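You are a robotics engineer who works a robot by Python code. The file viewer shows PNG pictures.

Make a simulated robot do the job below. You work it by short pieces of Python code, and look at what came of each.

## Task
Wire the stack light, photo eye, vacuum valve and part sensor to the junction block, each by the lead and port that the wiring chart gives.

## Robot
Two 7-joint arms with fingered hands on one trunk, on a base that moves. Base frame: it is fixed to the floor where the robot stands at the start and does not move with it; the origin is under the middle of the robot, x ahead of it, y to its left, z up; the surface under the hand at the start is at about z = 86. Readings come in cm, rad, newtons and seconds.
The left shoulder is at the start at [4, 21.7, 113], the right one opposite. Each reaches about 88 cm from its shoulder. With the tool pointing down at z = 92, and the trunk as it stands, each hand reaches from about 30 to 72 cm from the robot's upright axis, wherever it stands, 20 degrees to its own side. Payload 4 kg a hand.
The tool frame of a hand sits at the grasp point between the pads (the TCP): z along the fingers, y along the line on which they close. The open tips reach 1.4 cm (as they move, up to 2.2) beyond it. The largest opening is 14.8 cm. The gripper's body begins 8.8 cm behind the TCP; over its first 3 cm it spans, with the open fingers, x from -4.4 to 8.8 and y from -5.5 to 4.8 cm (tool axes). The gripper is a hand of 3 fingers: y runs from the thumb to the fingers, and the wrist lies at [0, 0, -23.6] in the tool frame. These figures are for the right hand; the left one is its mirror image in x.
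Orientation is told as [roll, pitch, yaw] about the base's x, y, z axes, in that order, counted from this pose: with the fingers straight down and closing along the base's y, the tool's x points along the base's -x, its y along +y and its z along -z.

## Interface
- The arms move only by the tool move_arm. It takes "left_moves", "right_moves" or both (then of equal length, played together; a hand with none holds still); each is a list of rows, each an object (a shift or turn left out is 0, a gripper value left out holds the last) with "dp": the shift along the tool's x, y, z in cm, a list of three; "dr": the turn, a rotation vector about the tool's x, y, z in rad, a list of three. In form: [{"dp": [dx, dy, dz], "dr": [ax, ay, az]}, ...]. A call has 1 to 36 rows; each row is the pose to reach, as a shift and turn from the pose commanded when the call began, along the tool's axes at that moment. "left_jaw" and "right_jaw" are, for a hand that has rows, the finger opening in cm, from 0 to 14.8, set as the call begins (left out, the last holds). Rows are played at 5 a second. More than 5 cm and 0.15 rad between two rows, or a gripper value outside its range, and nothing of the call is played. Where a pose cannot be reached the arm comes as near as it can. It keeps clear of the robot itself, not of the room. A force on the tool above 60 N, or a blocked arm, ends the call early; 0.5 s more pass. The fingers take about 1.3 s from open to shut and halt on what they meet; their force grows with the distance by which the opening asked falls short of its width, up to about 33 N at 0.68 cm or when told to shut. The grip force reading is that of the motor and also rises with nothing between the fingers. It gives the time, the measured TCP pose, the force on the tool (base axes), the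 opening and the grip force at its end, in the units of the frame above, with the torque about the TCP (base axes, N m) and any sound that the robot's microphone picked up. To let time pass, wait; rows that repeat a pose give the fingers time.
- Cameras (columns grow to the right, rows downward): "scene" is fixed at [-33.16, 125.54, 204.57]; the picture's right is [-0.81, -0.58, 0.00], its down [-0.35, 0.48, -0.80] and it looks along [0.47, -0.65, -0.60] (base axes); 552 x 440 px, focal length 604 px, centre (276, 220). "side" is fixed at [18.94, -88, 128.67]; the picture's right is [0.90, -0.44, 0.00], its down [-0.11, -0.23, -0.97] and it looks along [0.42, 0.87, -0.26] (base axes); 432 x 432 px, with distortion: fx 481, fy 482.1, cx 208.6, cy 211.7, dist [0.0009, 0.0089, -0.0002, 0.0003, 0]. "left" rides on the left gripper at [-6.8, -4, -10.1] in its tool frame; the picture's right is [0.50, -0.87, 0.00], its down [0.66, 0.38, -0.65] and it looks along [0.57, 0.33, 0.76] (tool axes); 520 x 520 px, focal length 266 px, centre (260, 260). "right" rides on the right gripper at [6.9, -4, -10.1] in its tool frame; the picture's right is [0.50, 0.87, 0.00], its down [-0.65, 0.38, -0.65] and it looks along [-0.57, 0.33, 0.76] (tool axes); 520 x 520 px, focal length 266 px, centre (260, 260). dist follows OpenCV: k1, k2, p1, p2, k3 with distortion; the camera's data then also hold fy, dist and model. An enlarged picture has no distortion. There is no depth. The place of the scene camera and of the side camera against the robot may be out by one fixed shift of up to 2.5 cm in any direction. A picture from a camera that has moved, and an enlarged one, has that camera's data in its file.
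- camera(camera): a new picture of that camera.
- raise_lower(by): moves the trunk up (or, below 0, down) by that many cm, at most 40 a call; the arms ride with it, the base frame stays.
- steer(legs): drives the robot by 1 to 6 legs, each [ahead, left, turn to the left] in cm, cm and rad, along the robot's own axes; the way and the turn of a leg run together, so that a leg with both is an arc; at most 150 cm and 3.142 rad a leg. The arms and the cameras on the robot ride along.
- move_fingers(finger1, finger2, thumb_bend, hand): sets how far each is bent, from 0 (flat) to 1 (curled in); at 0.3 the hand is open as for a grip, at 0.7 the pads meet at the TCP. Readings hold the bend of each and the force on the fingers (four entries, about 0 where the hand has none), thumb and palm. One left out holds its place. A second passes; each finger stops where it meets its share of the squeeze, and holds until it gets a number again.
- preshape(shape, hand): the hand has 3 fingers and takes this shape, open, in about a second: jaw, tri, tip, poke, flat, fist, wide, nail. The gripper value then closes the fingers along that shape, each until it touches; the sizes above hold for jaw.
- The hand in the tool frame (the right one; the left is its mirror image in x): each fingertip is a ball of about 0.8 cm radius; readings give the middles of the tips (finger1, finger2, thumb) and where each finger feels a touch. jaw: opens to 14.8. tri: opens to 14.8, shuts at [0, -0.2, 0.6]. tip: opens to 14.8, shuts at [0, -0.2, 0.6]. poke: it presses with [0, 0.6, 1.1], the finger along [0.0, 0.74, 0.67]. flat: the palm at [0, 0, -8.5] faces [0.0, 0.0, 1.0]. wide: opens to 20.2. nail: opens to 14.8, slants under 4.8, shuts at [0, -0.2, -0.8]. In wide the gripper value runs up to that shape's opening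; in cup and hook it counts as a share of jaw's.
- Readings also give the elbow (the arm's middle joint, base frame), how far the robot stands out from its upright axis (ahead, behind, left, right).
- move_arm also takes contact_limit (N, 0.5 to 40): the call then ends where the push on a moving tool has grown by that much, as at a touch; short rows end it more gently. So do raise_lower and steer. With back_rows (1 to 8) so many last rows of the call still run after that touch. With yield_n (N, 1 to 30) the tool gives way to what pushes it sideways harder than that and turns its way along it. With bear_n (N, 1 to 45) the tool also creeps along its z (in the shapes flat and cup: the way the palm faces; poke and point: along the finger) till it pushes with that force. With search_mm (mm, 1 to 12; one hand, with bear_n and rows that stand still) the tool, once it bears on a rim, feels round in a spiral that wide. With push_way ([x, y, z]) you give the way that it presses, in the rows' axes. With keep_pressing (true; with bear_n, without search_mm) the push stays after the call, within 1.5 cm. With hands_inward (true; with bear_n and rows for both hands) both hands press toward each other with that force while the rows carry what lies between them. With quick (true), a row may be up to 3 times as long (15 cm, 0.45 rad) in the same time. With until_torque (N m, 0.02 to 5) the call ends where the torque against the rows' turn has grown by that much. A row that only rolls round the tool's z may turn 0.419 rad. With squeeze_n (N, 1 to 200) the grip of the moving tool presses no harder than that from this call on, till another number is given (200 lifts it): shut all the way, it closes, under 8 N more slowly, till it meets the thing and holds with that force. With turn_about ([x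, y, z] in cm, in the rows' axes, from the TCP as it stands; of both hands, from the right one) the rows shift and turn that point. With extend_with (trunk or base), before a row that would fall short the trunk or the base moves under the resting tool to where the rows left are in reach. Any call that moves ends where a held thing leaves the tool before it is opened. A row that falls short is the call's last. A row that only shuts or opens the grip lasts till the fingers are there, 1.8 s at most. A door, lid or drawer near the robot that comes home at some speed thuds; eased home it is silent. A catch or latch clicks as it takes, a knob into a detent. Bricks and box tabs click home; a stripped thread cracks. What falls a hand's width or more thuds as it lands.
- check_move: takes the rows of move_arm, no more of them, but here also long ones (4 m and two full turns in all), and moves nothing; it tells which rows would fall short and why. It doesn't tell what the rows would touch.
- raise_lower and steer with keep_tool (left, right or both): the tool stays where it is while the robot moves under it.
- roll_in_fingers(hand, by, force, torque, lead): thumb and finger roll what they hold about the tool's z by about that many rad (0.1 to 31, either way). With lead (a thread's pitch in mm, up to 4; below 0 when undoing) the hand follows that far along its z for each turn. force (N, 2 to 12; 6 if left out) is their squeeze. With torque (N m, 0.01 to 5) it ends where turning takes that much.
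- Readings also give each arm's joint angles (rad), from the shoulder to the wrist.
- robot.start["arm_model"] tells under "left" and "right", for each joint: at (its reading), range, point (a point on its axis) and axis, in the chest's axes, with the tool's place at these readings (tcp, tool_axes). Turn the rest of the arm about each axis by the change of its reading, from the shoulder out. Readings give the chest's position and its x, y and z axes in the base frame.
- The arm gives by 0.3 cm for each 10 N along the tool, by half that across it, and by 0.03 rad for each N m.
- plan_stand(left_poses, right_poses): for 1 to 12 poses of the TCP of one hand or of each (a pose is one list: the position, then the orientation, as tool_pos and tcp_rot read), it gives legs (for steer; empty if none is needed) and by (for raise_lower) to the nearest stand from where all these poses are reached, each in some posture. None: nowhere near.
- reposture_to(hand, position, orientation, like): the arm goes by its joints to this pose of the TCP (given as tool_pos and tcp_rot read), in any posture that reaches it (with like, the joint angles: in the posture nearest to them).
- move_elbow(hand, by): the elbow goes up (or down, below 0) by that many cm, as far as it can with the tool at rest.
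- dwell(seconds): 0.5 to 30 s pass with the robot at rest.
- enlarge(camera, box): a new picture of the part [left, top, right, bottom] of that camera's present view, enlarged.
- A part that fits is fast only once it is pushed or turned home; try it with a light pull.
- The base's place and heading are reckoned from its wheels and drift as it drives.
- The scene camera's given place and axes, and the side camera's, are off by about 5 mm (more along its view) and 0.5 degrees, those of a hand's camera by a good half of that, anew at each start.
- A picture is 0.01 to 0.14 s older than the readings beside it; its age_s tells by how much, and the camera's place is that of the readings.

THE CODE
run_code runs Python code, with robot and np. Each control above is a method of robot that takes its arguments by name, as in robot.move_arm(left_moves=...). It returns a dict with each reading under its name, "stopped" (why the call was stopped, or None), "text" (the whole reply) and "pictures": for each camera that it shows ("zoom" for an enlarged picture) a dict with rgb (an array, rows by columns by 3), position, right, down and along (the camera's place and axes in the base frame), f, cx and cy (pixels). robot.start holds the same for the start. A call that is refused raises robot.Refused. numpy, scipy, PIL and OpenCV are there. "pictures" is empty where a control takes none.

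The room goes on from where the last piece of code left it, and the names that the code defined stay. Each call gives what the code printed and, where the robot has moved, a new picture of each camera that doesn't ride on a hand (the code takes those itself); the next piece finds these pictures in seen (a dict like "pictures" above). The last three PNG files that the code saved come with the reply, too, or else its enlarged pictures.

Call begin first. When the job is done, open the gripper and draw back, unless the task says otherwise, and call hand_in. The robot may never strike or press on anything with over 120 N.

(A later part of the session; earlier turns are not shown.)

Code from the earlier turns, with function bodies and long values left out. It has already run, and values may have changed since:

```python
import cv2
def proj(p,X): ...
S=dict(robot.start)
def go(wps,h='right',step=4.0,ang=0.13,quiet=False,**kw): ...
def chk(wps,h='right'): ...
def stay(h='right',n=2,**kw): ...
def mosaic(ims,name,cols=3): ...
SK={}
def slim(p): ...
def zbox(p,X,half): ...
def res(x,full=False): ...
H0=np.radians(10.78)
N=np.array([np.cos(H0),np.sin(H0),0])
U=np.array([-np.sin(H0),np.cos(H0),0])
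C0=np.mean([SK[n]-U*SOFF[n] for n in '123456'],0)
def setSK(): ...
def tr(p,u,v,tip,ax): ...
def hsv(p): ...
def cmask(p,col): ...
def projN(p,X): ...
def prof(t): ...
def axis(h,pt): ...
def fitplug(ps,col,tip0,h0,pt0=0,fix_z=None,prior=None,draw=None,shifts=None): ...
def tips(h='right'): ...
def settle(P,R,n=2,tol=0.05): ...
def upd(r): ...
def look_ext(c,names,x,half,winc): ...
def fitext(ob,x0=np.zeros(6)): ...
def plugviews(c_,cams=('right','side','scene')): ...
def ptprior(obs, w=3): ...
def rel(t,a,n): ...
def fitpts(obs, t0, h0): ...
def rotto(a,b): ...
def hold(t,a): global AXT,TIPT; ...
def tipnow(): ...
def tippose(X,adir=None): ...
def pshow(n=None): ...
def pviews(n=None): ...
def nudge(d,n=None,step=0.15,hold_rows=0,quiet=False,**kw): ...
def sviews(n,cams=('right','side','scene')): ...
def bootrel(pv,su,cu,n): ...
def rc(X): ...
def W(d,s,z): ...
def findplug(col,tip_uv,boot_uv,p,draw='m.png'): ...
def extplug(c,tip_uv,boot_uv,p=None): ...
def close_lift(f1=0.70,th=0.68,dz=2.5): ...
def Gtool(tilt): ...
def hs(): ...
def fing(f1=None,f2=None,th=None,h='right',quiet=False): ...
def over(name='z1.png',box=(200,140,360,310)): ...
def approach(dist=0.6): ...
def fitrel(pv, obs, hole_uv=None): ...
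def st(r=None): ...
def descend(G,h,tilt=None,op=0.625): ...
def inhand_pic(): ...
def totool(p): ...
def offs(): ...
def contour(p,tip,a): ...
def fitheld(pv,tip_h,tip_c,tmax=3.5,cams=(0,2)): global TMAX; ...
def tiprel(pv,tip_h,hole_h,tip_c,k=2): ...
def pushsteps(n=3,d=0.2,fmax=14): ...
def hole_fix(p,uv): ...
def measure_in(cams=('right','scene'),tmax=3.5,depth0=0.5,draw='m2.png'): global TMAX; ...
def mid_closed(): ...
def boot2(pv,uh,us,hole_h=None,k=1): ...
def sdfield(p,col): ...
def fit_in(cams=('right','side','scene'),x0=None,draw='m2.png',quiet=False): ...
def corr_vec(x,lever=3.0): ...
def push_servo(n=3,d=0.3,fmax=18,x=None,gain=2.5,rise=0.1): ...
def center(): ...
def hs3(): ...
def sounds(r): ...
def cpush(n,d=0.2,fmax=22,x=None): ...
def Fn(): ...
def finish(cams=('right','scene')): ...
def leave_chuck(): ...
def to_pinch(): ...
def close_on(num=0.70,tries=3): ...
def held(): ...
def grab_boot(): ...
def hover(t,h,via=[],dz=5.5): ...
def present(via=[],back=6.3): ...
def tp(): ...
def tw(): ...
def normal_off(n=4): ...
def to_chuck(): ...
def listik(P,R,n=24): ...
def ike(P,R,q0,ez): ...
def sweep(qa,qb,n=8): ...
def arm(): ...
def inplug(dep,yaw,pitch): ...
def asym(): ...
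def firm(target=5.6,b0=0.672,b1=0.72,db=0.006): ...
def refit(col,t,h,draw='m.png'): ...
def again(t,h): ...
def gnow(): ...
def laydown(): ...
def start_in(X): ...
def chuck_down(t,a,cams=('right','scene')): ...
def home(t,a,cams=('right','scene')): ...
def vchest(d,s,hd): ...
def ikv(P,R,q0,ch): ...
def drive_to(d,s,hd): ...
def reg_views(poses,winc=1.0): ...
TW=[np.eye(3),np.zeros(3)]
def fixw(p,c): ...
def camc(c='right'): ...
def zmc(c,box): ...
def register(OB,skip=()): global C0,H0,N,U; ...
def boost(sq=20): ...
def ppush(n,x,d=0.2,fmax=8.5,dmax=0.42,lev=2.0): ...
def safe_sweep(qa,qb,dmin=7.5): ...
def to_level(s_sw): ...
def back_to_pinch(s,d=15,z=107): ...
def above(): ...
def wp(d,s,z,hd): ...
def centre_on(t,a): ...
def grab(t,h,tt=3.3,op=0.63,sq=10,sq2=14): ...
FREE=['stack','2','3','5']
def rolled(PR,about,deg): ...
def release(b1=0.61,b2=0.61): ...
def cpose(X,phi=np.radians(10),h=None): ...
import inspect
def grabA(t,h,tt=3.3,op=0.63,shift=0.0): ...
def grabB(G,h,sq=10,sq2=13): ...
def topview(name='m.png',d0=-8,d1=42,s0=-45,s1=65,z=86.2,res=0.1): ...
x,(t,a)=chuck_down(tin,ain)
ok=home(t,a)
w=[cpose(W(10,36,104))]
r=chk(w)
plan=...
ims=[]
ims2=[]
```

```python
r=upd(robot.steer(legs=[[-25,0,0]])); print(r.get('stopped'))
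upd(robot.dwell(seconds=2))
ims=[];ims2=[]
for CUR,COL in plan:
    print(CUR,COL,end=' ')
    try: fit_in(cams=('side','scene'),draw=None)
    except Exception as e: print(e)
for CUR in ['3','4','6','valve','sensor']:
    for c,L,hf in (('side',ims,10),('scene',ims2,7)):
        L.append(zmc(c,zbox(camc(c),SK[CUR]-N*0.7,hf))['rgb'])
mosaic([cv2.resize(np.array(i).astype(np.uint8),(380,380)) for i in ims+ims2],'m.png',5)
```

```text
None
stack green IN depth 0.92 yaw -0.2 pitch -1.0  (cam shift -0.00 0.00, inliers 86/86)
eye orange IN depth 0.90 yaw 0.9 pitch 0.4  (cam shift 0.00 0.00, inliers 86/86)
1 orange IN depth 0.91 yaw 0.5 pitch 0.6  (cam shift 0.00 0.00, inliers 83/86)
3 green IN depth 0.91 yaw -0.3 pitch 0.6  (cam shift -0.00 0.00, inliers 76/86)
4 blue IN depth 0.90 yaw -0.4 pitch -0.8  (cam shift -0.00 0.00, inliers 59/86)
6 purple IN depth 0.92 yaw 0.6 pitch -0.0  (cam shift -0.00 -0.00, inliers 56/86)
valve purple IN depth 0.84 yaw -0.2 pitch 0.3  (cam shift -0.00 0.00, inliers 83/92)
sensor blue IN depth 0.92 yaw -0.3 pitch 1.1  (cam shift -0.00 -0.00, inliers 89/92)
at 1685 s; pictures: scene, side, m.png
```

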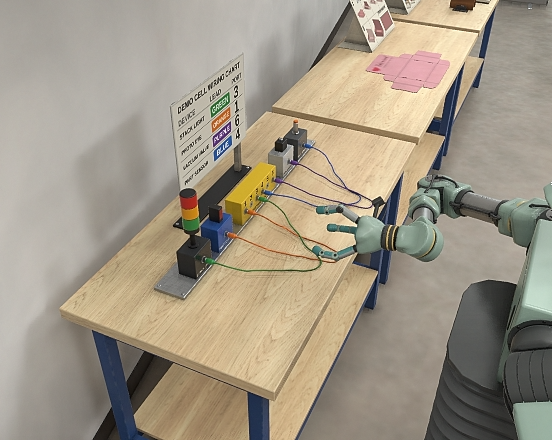

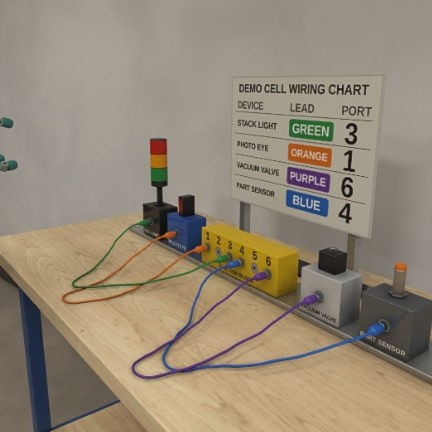

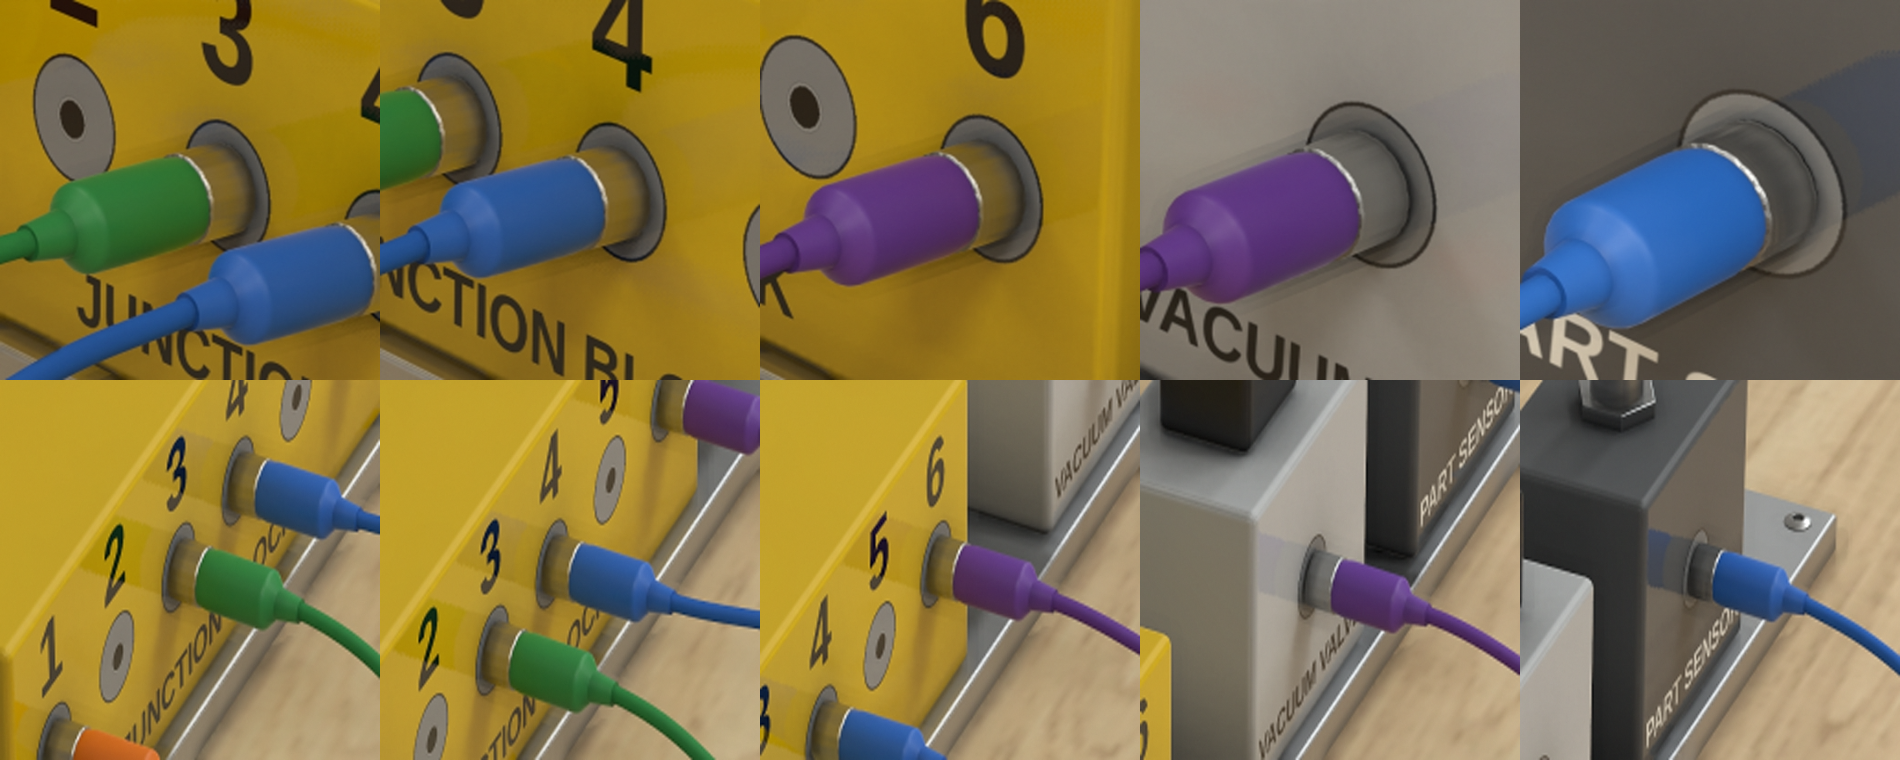

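```python
ims=[]
for CUR,COL in [('6','purple'),('valve','purple'),('sensor','blue')]:
    x,(t,a)=fit_in(cams=('side','scene'),draw=None)
    for c,hf in (('side',14),('scene',14)):
        p=zmc(c,zbox(camc(c),SK[CUR]-N*0.7,hf)); im=np.array(p['rgb']).astype(np.uint8)
        uc=projN(p,np.array([SK[CUR]-N*0.6]))[0]; sc=p['f']/((SK[CUR]-p['position'])@p['along']); hw=2.0*sc; K=250/hw
        M=np.array([[K,0,250-K*(uc[0]-.5)],[0,K,250-K*(uc[1]-.5)]]); big=cv2.warpAffine(im,M,(500,500),flags=cv2.INTER_CUBIC)
        th=np.linspace(0,2*np.pi,24,endpoint=False); circ=np.outer(np.cos(th),U)+np.outer(np.sin(th),[0,0,1])
        for X,col in ((SK[CUR]+circ*1.0,(255,0,0)),(SK[CUR]+circ*0.7,(0,255,0))):
            for q in projN(p,X): cv2.circle(big,tuple(int(round(v)) for v in M@np.r_[q-.5,1]),1,col,-1)
        ims.append(big)
mosaic(ims[0::2]+ims[1::2],'m.png',3)
```

```text
IN depth 0.92 yaw 0.6 pitch 0.0  (cam shift 0.00 -0.00, inliers 56/86)
IN depth 0.84 yaw -0.2 pitch 0.3  (cam shift 0.00 -0.00, inliers 83/92)
IN depth 0.93 yaw -0.3 pitch 1.2  (cam shift -0.00 0.00, inliers 87/92)
at 1685 s; pictures: m.png
```

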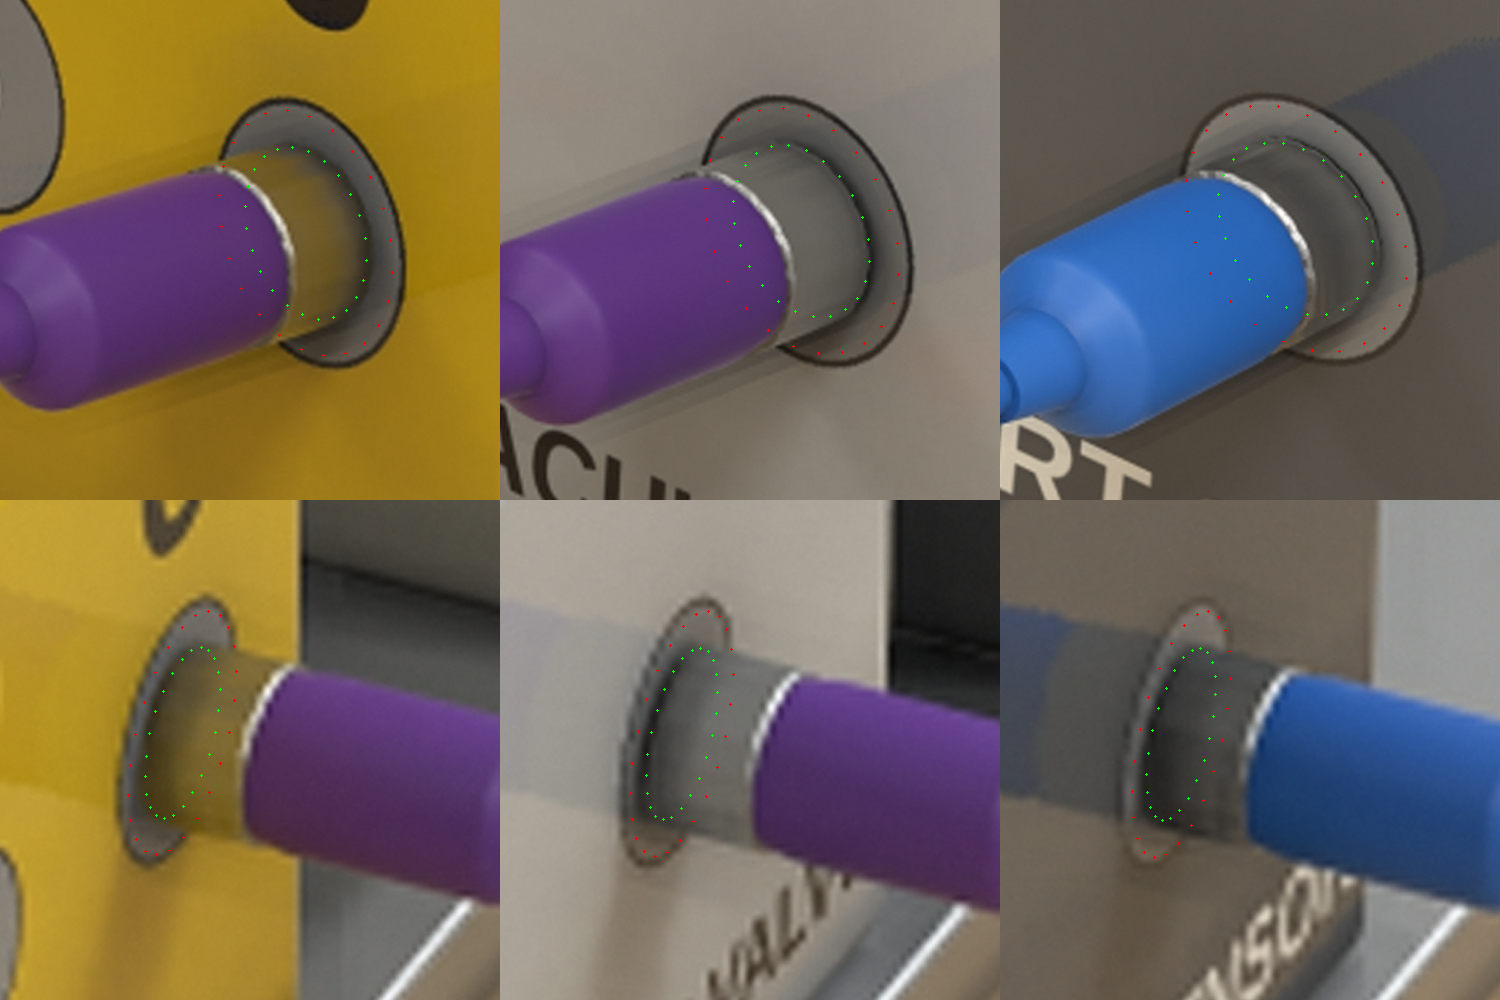

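```python
import types
fs=[k for k,v in globals().items() if isinstance(v,types.FunctionType)]
print(fs)
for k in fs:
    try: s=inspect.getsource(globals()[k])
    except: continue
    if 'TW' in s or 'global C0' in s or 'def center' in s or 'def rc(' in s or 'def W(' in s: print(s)
print(TW, C0, H0, rc(np.array([0,0,0.])))
print({k:S[k] for k in S if 'base' in k or 'stand' in k or 'trunk' in k or 'chest' in k})
```

```text
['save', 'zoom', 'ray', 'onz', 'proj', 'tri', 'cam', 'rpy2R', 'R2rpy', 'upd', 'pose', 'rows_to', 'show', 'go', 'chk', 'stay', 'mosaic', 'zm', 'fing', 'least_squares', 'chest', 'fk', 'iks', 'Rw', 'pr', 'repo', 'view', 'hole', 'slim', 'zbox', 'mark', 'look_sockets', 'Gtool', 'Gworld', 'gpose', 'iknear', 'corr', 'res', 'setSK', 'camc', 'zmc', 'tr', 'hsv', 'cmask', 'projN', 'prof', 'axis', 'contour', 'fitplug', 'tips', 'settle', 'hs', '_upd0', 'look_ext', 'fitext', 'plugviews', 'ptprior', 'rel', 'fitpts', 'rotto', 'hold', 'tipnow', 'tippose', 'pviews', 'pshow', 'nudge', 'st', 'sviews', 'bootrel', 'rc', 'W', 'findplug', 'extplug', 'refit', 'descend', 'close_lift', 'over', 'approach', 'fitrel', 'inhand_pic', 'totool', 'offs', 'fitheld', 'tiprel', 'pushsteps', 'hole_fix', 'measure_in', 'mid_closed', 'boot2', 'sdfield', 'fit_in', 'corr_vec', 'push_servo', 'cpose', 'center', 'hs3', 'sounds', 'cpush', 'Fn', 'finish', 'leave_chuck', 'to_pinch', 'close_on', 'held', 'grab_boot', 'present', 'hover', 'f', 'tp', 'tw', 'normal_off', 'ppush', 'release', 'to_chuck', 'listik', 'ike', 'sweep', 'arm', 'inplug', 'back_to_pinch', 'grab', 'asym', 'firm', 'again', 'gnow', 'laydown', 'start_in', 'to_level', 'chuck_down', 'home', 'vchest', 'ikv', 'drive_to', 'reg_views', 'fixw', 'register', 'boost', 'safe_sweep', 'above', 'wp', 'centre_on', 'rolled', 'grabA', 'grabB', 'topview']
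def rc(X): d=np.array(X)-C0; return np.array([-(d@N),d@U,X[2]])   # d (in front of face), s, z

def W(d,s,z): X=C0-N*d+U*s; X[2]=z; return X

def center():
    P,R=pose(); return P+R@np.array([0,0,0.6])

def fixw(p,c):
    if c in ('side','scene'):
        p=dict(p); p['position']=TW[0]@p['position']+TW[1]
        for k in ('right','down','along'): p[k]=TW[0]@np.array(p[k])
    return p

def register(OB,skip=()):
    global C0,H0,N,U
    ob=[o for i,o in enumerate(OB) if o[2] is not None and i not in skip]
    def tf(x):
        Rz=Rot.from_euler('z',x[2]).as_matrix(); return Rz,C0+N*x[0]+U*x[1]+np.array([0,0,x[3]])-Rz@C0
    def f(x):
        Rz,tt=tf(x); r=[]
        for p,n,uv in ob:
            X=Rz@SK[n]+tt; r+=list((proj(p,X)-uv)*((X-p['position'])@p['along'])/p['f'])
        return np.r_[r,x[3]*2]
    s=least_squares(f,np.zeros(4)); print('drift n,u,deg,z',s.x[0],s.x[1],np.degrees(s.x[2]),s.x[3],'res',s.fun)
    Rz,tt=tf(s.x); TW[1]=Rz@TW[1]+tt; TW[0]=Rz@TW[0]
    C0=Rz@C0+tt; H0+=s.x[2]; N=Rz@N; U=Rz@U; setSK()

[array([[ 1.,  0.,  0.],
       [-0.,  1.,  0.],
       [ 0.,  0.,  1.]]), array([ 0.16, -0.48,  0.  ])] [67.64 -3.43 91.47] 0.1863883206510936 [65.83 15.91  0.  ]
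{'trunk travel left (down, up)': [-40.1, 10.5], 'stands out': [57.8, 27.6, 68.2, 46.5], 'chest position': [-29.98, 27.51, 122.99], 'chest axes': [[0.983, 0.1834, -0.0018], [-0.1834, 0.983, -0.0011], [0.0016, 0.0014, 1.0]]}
at 1685 s; pictures: none, as the robot has not moved
```

```python
print({k:v for k,v in S.items() if k not in ('pictures','text') and not k.startswith('left') and not k.startswith('right')})
print(S['left_pos'] if 'left_pos' in S else [ (k,S[k]) for k in S if k.startswith('left')])
arm()
```

```text
{'stopped': None, 'clock': 1685.4, 'trunk travel left (down, up)': [-40.1, 10.5], 'robot x, y, heading': [-30.52, 27.32, 0.182], 'stands out': [57.8, 27.6, 68.2, 46.5], 'chest position': [-29.98, 27.51, 122.99], 'chest axes': [[0.983, 0.1834, -0.0018], [-0.1834, 0.983, -0.0011], [0.0016, 0.0014, 1.0]], 'arm_model': {'left': {'at': [2.53492, 0.82537, -1.7661, 1.70466, -1.91585, 2.62201, -1.67796], 'range': [[-1.15192, 2.96706], [-0.40143, 2.56563], [-2.56563, 2.56563], [0.03491, 2.51327], [-2.86234, 2.86234], [-2.86234, 2.86234], [-3.00197, 3.00197]], 'point': [[3.56, 14.56, 0.11], [3.56, 21.58, 0.11], [7.77, 29.63, 6.24], [19.31, 46.4, 21.99], [25.24, 41.58, 27.44], [34.91, 27.27, 35.08], [34.95, 27.27, 29.58]], 'axis': [[0.0, -1.0, -0.0007], [-0.8238, -0.0004, 0.5669], [-0.3845, -0.7344, -0.5593], [0.7273, 0.1321, -0.6735], [-0.5121, 0.7578, -0.4043], [-0.0967, 0.861, 0.4993], [-0.0067, 0.0003, 1.0]], 'slides': [False, False, False, False, False, False, False], 'tcp': [35.07, 27.26, 11.51], 'tool_axes': [[-1.0, -0.0009, -0.0067], [-0.0009, 1.0, -0.0003], [0.0067, -0.0003, -1.0]]}, 'right': {'at': [2.09771, 0.48538, -1.48999, 1.67028, -1.91096, 2.31221, 1.99526], 'range': [[-1.15192, 2.96706], [-0.40143, 2.56563], [-2.56563, 2.56563], [0.03491, 2.51327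], [-2.86234, 2.86234], [-2.86234, 2.86234], [-3.00197, 3.00197]], 'point': [[3.56, -14.72, 0.09], [3.56, -21.73, 0.08], [11.92, -26.85, 4.98], [32.5, -36.13, 17.34], [37.4, -29.06, 21.08], [42.74, -11.61, 25.99], [42.77, -11.6, 20.49]], 'axis': [[0.0, -1.0, -0.0007], [0.5062, 0.0006, -0.8624], [0.7628, -0.4668, 0.4475], [-0.5371, -0.072, 0.8405], [0.2826, 0.9234, 0.2597], [-0.3523, 0.7904, -0.5012], [0.0067, 0.0017, -1.0]], 'slides': [False, False, False, False, False, False, False], 'tcp': [42.9, -11.57, 2.42], 'tool_axes': [[-1.0, 0.0012, -0.0067], [0.0012, 1.0, 0.0017], [0.0067, 0.0017, -1.0]]}}, 'stopped in row 10 (right hand)': "the force on the tool changed by as much as was asked; the commanded pose now lies on the row's line, as far along as the tool got", 'stopped in row 14 (right hand)': "the force on the tool changed by as much as was asked; the commanded pose now lies on the row's line, as far along as the tool got", 'stopped in row 6 (right hand)': 'the held thing left the tool; the commanded pose is now the measured one', 'stopped in row 1 (right hand)': 'the held thing left the tool; the commanded pose is now the measured one', 'stopped in row 11 (right hand)': "the force on the tool changed by as much as was asked; the commanded pose now lies on the row's line, as far along as the tool got", 'stopped in row 3 (right hand)': 'the held thing left the tool; the commanded pose is now the measured one', 'stopped in row 20 (right hand)': "the force on the tool changed by as much as was asked; the commanded pose now lies on the row's line, as far along as the tool got", 'stopped in row 12 (right hand)': "the force on the tool changed by as much as was asked; the commanded pose now lies on the row's line, as far along as the tool got", 'stopped in row 4 (right hand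)': 'the held thing left the tool; the commanded pose is now the measured one', 'stopped in row 13 (right hand)': "the force on the tool changed by as much as was asked; the commanded pose now lies on the row's line, as far along as the tool got", 'stopped in row 2 (right hand)': 'the held thing left the tool; the commanded pose is now the measured one', 'stopped in row 9 (right hand)': "the force on the tool changed by as much as was asked; the commanded pose now lies on the row's line, as far along as the tool got", 'stopped in row 8 (right hand)': "the force on the tool changed by as much as was asked; the commanded pose now lies on the row's line, as far along as the tool got", 'stopped in row 7 (right hand)': "the force on the tool changed by as much as was asked; the commanded pose now lies on the row's line, as far along as the tool got", 'stopped in row 15 (right hand)': "the force on the tool changed by as much as was asked; the commanded pose now lies on the row's line, as far along as the tool got", 'heard': 'snap'}
[('left_tool_pos', [-54.99, 82.51, 48.85]), ('left_tcp_rot', [0.174, -0.032, 1.256]), ('left_force', [0.5, 1.0, 0.2]), ('left_ft_torque', [-0.01, 0.01, -0.02]), ('left_grip_width', 14.78), ('left_grasp_force', 0.1), ('left_shape', 'jaw'), ('left_bend', [0.3, 0.3, 0.3]), ('left_finger forces', [0.0, 0.0, 0.0, 0.0, 0.0, 0.1]), ('left_fingertips', [[-7.07, 4.12, 0.6], [7.09, 4.12, 0.6], [0.11, -8.2, 0.62]]), ('left_joint angles', [-0.586, 0.613, -0.054, 0.572, -1.81, 0.478, -1.719]), ('left_elbow', [-47.93, 67.24, 96.51]), ('left_mean force', [0.01, -0.1, 0.03])]
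q [1.241, 0.602, -1.386, 2.414, 0.742, -2.232, -0.939] elbow [ 56.5   8.2 113.3] wrist [ 58.9  35.9 118.2] F [-0.4, -0.4, 0.3] None
at 1685 s; pictures: none, as the robot has not moved
```

```python
stay(n=3,right_jaw=3.6)
drive_to(90.5,-5,H0)
drive_to(67,-5,H0)
arm(); print(rc(center()))
mosaic([camc('right')['rgb']],'m.png',1)
```

```text
[0.37353999007895844, -53.40824867267284, 0.004388320651093597]
clock: 1690.9
left_tool_pos: [-44.88, 30.48, 48.84]
left_tcp_rot: [0.174, -0.032, 1.254]
left_force: [-0.7, 0.4, 0.5]
left_ft_torque: [0.04, 0.01, 0.01]
left_grip_width: 14.78
left_grasp_force: 0.0
le
[-20.08, -24.81, 0.185] [90.16 -4.75  0.  ] None
[23.15760222621651, -0.2311134078099477, 0.0013883206510935941]
clock: 1693.6
left_tool_pos: [-22.44, 34.45, 48.81]
left_tcp_rot: [0.172, -0.032, 1.256]
left_force: [0.3, 0.5, -0.9]
left_ft_torque: [0.04, 0.03, 0.0]
left_grip_width: 14.78
left_grasp_force: 0.1
lef
[2.44, -20.62, 0.187] [67.25 -4.81  0.  ] None
q [1.241, 0.602, -1.386, 2.414, 0.742, -2.232, -0.939] elbow [ 33.2 -45.3 113.3] wrist [ 35.8 -17.5 118.2] F [0.8, -0.2, 0.4] None
[ 11.49 -17.34 113.89]
at 1694 s; pictures: scene, side, m.png
```

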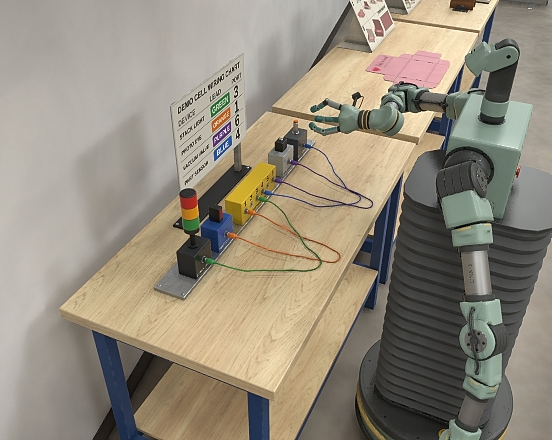

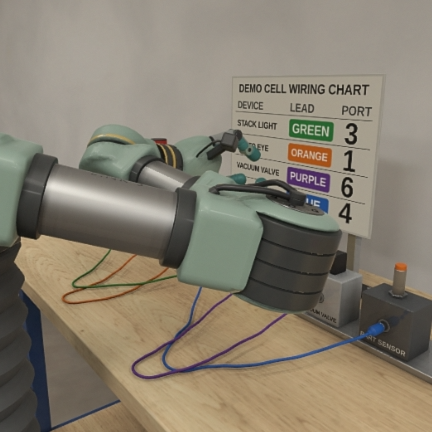

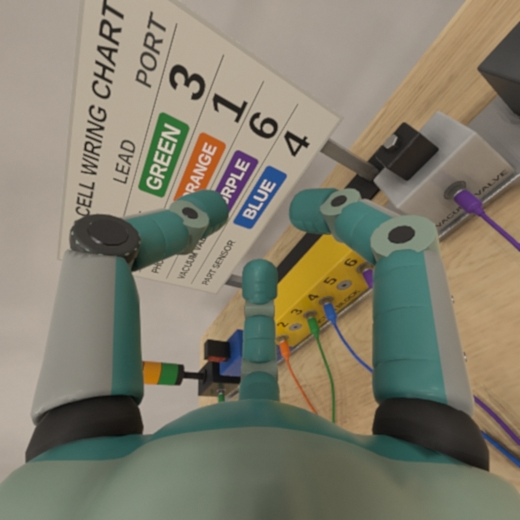

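```python
upd(robot.raise_lower(by=-10)); arm()
print(FREE); FREE=['2','5']
poses=[(11,-12,103),(9,-15,99.5),(8,-21,100)]
r=chk([cpose(W(*p_)) for p_ in poses]); assert 'fall short' not in r['text']
OB=[];IMS=[];FULL=[]
for p_ in poses:
    go([cpose(W(*p_))],step=2,ang=0.1,quiet=True); stay(n=2); arm()
    p=camc(); FULL.append(p)
    for n in ['2','5','valve']:
        uv=proj(p,SK[n])
        if not(25<uv[0]<495 and 25<uv[1]<495): continue
        z=zmc('right',zbox(p,SK[n],43)); im=np.array(z['rgb']).astype(np.uint8).copy()
        cv2.drawMarker(im,tuple(int(v) for v in proj(z,SK[n])),(0,255,0),cv2.MARKER_CROSS,15,2)
        cv2.putText(im,'%d:'%len(OB)+n,(5,35),0,1.2,(255,255,255),2)
        OB.append([slim(z),n,None]); IMS.append(im)
mosaic(IMS,'m.png',3)
```

```text
q [1.239, 0.602, -1.384, 2.414, 0.742, -2.231, -0.942] elbow [ 33.3 -45.1 103.3] wrist [ 35.7 -17.7 108.3] F [0.4, -0.5, -0.5] None
['stack', '2', '3', '5']
every row is in reach
right fingertips at the last pose, as now bent (base frame): [[63.8, -27.7, 98.6], [63.0, -23.3, 98.6], [64.1, -25.4, 102.4]]
q [1.189, 0.417, -1.372, 2.313, 0.749, -2.36, -0.909] elbow [ 31.1 -39.2 100.7] wrist [ 35.3 -11.9 107.2] F [0.3, -0.4, -0.3] None
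q [1.225, 0.538, -1.511, 2.264, 0.581, -2.119, -0.915] elbow [ 32.4 -43.  101.8] wrist [ 33.3 -15.1 103.8] F [-0.2, -0.1, 0.1] None
q [1.281, 0.726, -1.539, 2.292, 0.52, -1.894, -0.983] elbow [ 35.1 -49.  104.7] wrist [ 32.2 -20.9 104.5] F [-0.2, 0.5, 0.5] None
at 1701 s; pictures: scene, side, m.png
```

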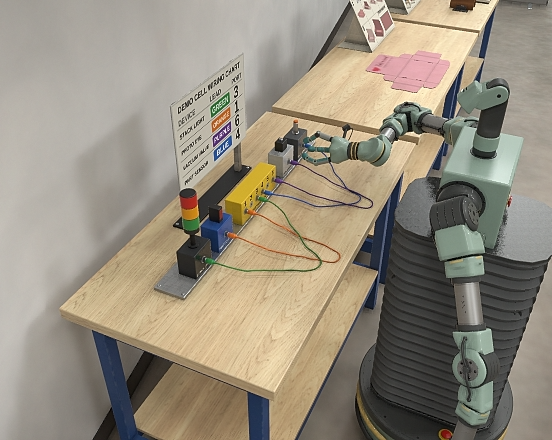

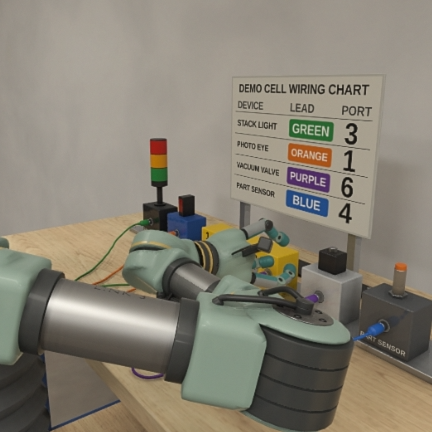

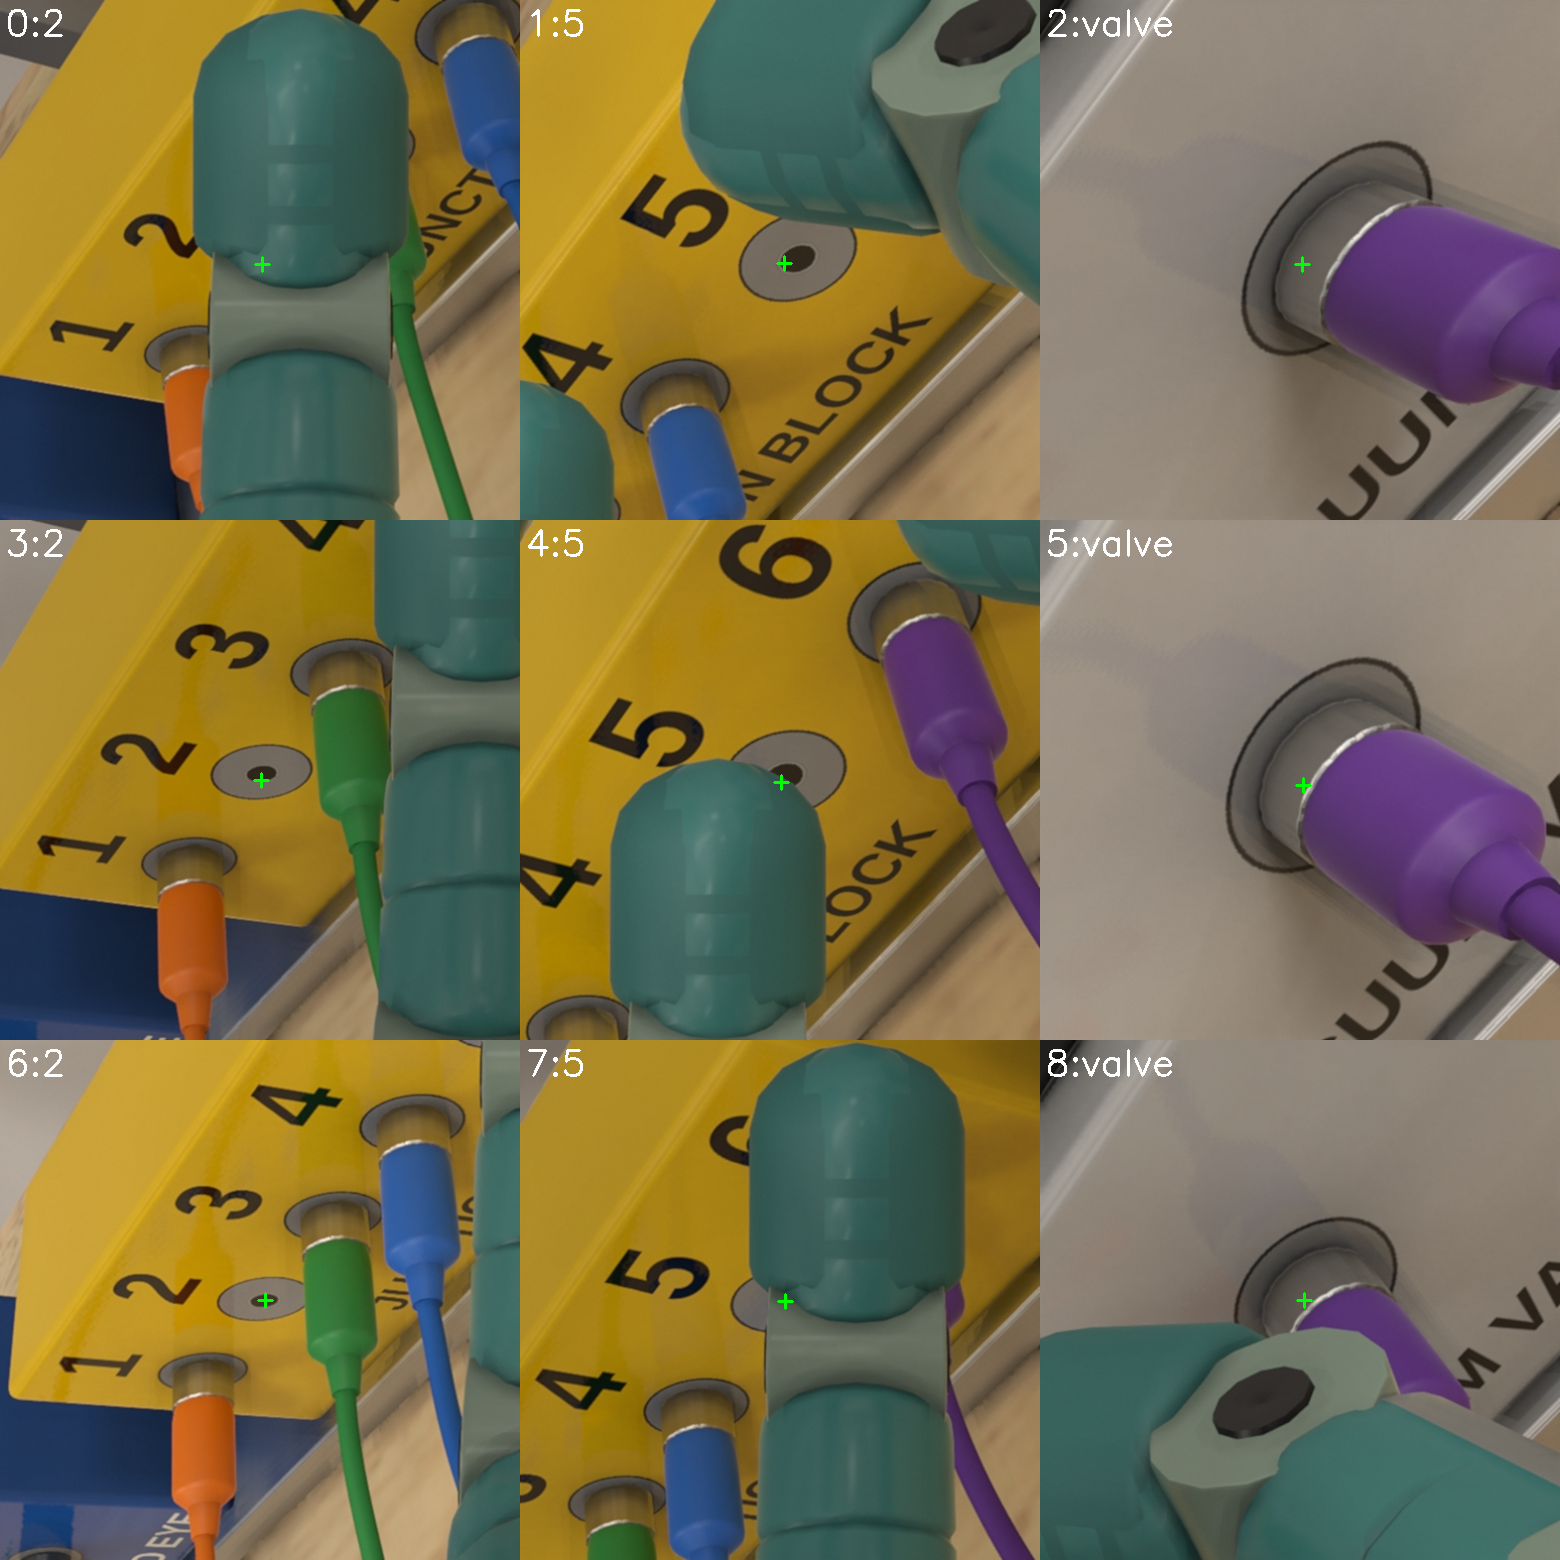

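```python
for i,uv in {1:(277.5,258.5),2:(297.5,248.5),3:(261.5,253.5),4:(268.5,254.5),5:(284,245.5),6:(264.5,260.5)}.items(): OB[i][2]=np.array(uv)
register(OB)
CUR,COL='valve','purple'
above()
x,(tin,ain)=fit_in(cams=('right','scene'))
```

```text
drift n,u,deg,z -0.08967065208393617 -0.26052495524368496 -0.3884584866273662 0.031388698215028786 res [-0.07 -0.02 -0.06 -0.04  0.08  0.06  0.    0.06  0.07  0.04  0.1  -0.07  0.06]
every row is in reach
right fingertips at the last pose, as now bent (base frame): [[70.0, -29.1, 90.2], [69.2, -24.7, 90.2], [70.3, -26.8, 94.0]]
q [1.342, 0.778, -1.58, 2.208, 0.464, -1.724, -1.026] elbow [ 35.8 -50.3 106.6] wrist [ 29.2 -23.3 105. ] F [-0.5, 0.3, -0.1] None
q [1.264, 0.74, -1.632, 2.068, 0.295, -1.604, -1.005] elbow [ 35.6 -49.3 104. ] wrist [ 27.  -23.   99.8] F [-0.6, 0.6, -0.7] None
IN depth 0.85 yaw 0.5 pitch -0.0  (cam shift -0.05 -0.07, inliers 35/92)
at 1704 s; pictures: scene, side, m.png, m2.png
```

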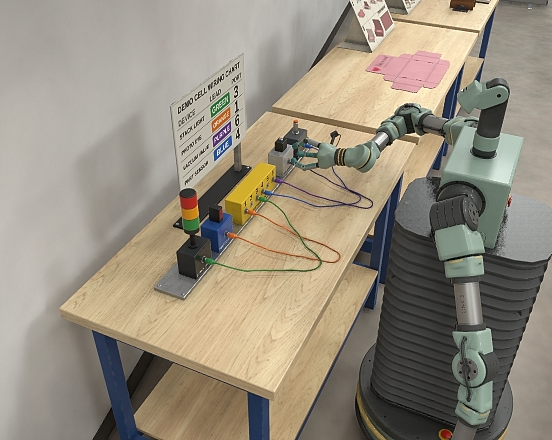

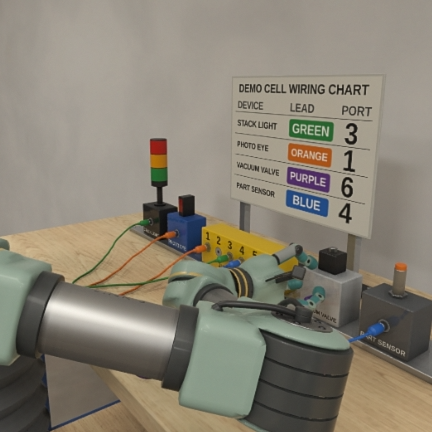

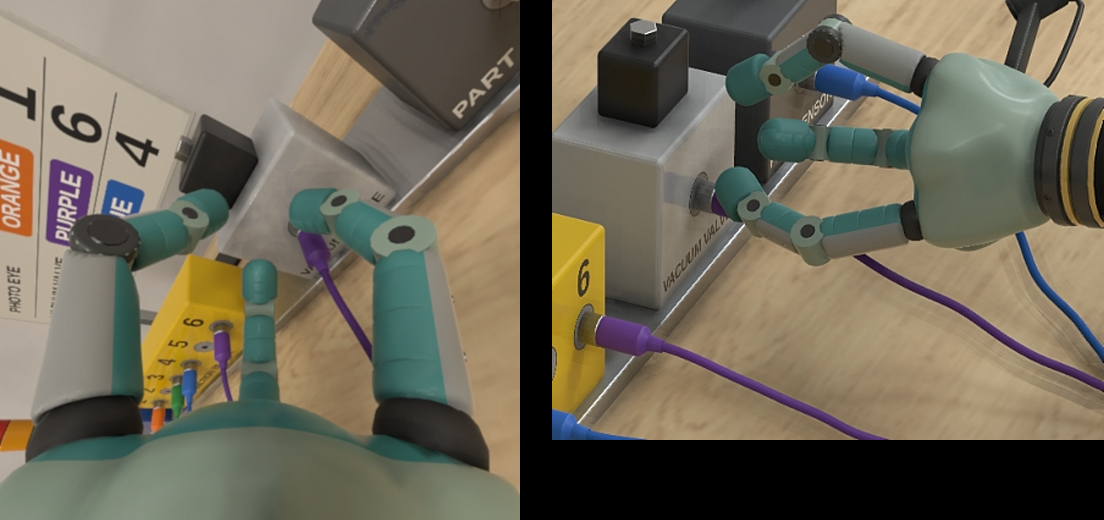

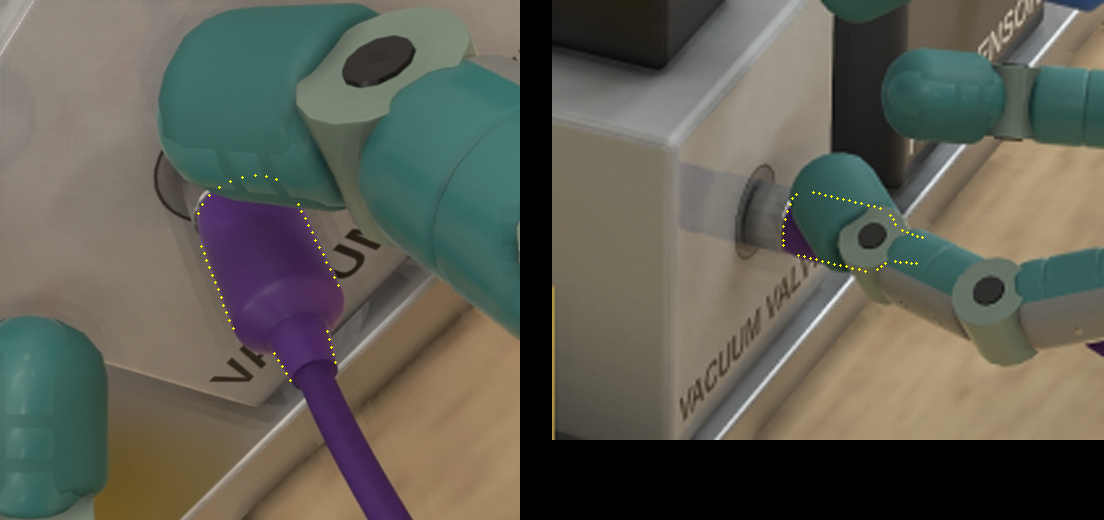

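```python
x,(t,a)=chuck_down(SK[CUR]+N*0.84,N)
```

```text
q [1.22, 0.731, -1.649, 2.033, 0.229, -1.581, -0.983] elbow [ 35.6 -49.  102.7] wrist [ 27.  -23.   97.4] F [1.1, 0.8, 0.8] None
q [1.216, 0.719, -1.688, 2.0, 0.192, -1.566, -0.948] elbow [ 35.7 -48.7 102.3] wrist [ 26.9 -23.   95.8] F [0.8, 0.5, -0.6] None
tips [[2.24, 1.32, 0.62], [-2.12, 1.3, 0.6], [0.0, -2.5, 0.58]] ff [0.1, 0.0, 0.0, 0.0, 0.0, 0.1] w 3.56 F nuz 0.9 0.3 -0.6 T [0.0, -0.03, -0.01]
IN depth 0.85 yaw -0.1 pitch 0.4  (cam shift 0.07 -0.00, inliers 84/92)
centre off [ 0.04 -0.09  0.01]
at 1707 s; pictures: scene, side, m2.png
```

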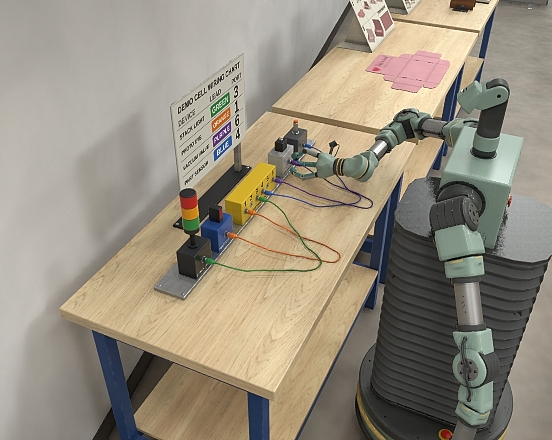

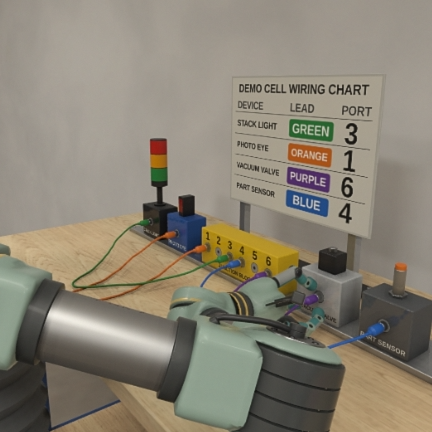

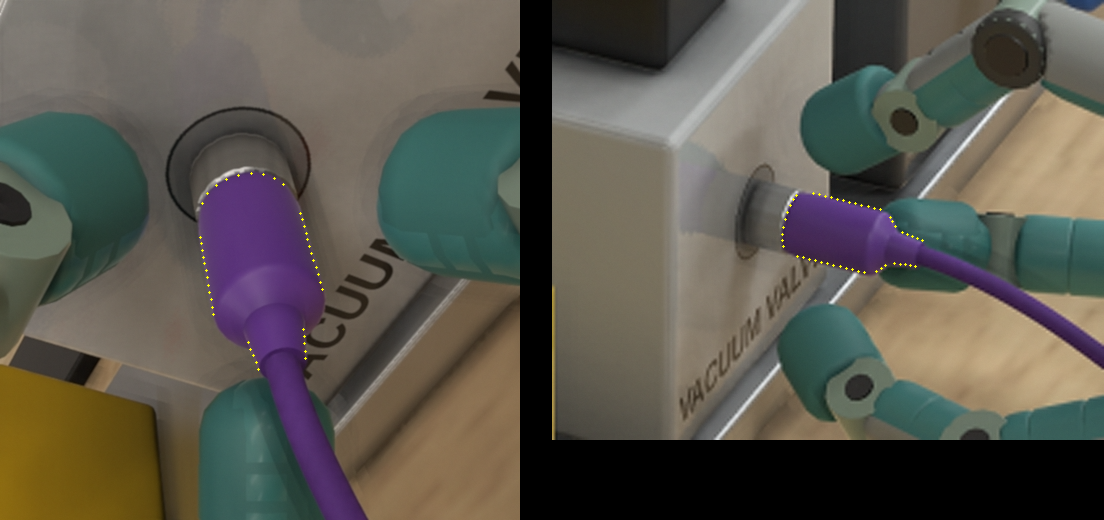

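```python
d=(t-a*3.3)-center(); nudge(d*0.6,n=1,hold_rows=1,quiet=True)
S.pop('heard',None)
r=stay(n=4,right_jaw=0,squeeze_n=25); hs3()
cams=('right','scene'); x,_=fit_in(cams=cams)
for i in range(7):
    r=nudge(N*0.17+corr_vec(x,1.0),n=2,hold_rows=2,quiet=True); hs3(); print('  ',sounds(r))
    x,_=fit_in(cams=cams)
    if abs(Fn())>14 or S.get('stopped'): break
```

```text
tips [[1.12, 0.61, 0.48], [-1.07, 0.77, 0.66], [-0.02, -1.26, 0.47]] ff [15.4, 16.5, 0.1, 0.1, 17.6, 0.0] w 1.07 F nuz 0.1 0.0 0.8 T [0.04, -0.06, -0.03]
IN depth 0.85 yaw -0.4 pitch 1.1  (cam shift -0.15 -0.02, inliers 42/92)
tips [[1.12, 0.61, 0.48], [-1.07, 0.77, 0.66], [-0.02, -1.26, 0.47]] ff [21.1, 22.5, 0.1, 0.0, 24.9, 0.0] w 1.05 F nuz -1.5 -0.1 2.1 T [0.04, -0.06, 0.02]
   []
IN depth 0.85 yaw -0.2 pitch 2.1  (cam shift -0.14 -0.03, inliers 43/92)
tips [[1.12, 0.61, 0.48], [-1.07, 0.77, 0.66], [0.06, -1.1, 0.52]] ff [21.9, 22.7, 0.0, 0.0, 25.3, 0.0] w 1.05 F nuz -4.3 -0.3 2.1 T [0.06, -0.02, -0.01]
   []
IN depth 0.85 yaw -0.5 pitch 2.0  (cam shift -0.14 -0.03, inliers 43/92)
tips [[1.12, 0.61, 0.48], [-1.07, 0.77, 0.66], [0.06, -1.1, 0.52]] ff [23.0, 23.3, 0.0, 0.0, 25.4, 0.1] w 1.1 F nuz -7.7 0.3 1.6 T [0.03, -0.01, -0.02]
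   []
IN depth 0.85 yaw -0.7 pitch 1.6  (cam shift -0.05 0.08, inliers 44/92)
tips [[1.0, 0.59, 0.51], [-1.07, 0.77, 0.66], [0.06, -1.1, 0.52]] ff [23.4, 23.7, 0.0, 0.0, 25.2, 0.1] w 1.1 F nuz -9.6 -0.0 1.3 T [0.05, -0.01, 0.0]
   []
IN depth 0.87 yaw -0.9 pitch 1.7  (cam shift 0.08 0.08, inliers 44/92)
tips [[1.0, 0.59, 0.51], [-1.07, 0.67, 0.49], [0.06, -1.1, 0.52]] ff [23.8, 23.8, 0.0, 0.1, 26.1, 0.0] w 1.11 F nuz -12.7 -0.7 1.7 T [0.01, -0.04, 0.01]
   []
IN depth 0.92 yaw -1.1 pitch 0.8  (cam shift -0.05 0.01, inliers 43/92)
tips [[1.0, 0.59, 0.51], [-1.07, 0.67, 0.49], [0.06, -1.1, 0.52]] ff [23.8, 24.3, 0.1, 0.0, 26.9, 0.1] w 1.11 F nuz -14.5 -0.6 2.1 T [-0.04, -0.02, -0.01]
   []
IN depth 0.92 yaw -0.9 pitch 0.6  (cam shift -0.05 0.01, inliers 43/92)
at 1716 s; pictures: scene, side, m2.png
```

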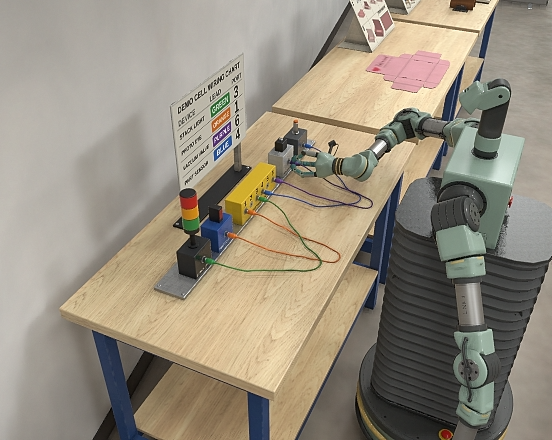

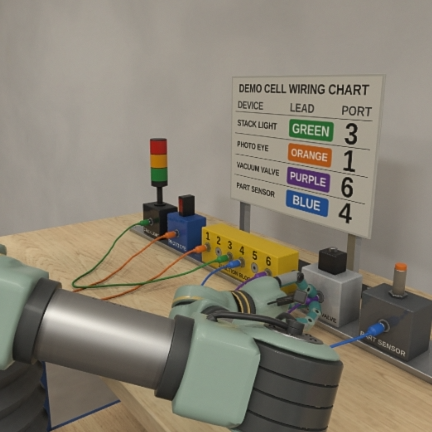

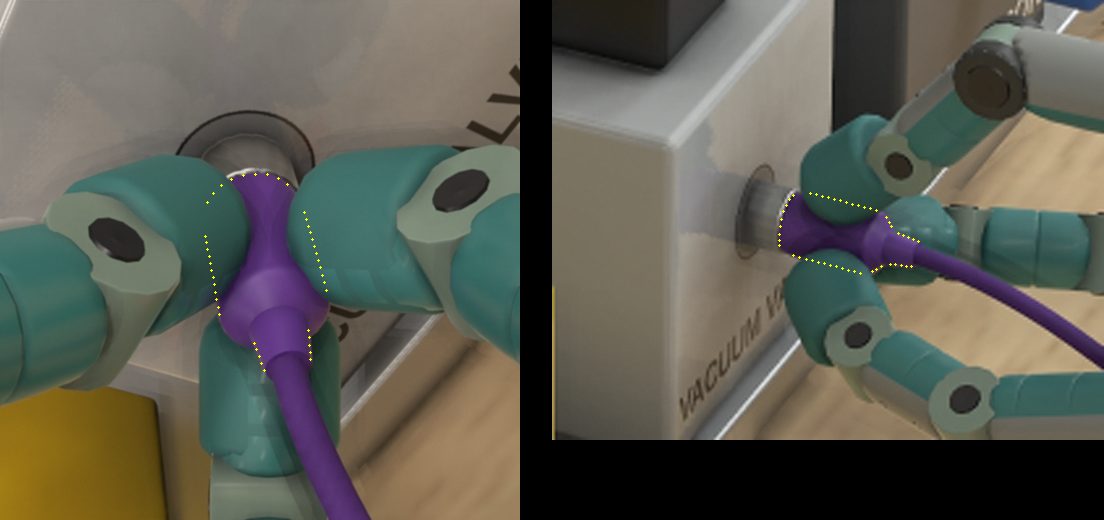

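```python
finish(cams); print(S.get('heard'))
leave_chuck(); arm()
```

```text
tips [[1.17, 0.45, 0.53], [-1.15, 0.62, 0.44], [0.01, -1.17, 0.5]] ff [21.1, 22.5, 0.1, 0.0, 23.5, 0.1] w 1.1 F nuz 4.3 1.4 0.2 T [0.04, -0.01, 0.0]
IN depth 0.93 yaw -0.3 pitch -0.7  (cam shift -0.08 0.03, inliers 42/92)
tips [[2.27, 1.32, 0.66], [-2.16, 1.36, 0.69], [0.01, -2.62, 0.62]] ff [0.0, 0.0, 0.1, 0.0, 0.1, 0.1] w 3.68 F nuz -0.2 -0.0 0.1 T [-0.01, -0.02, 0.01]
[]
IN depth 0.93 yaw 0.0 pitch -0.6  (cam shift 0.05 0.01, inliers 83/92)
None
right pos [65.78, -27.56, 99.98] rot [-1.395, 0.002, 1.747] F [0.1, 0.2, 0.7] w 3.7 g 0.0 stop None t 1724.6
q [1.326, 0.775, -1.581, 2.215, 0.459, -1.744, -1.018] elbow [ 35.5 -50.1 106.4] wrist [ 29.5 -23.1 104.3] F [0.1, 0.2, 0.7] None
at 1725 s; pictures: scene, side, m2.png
```

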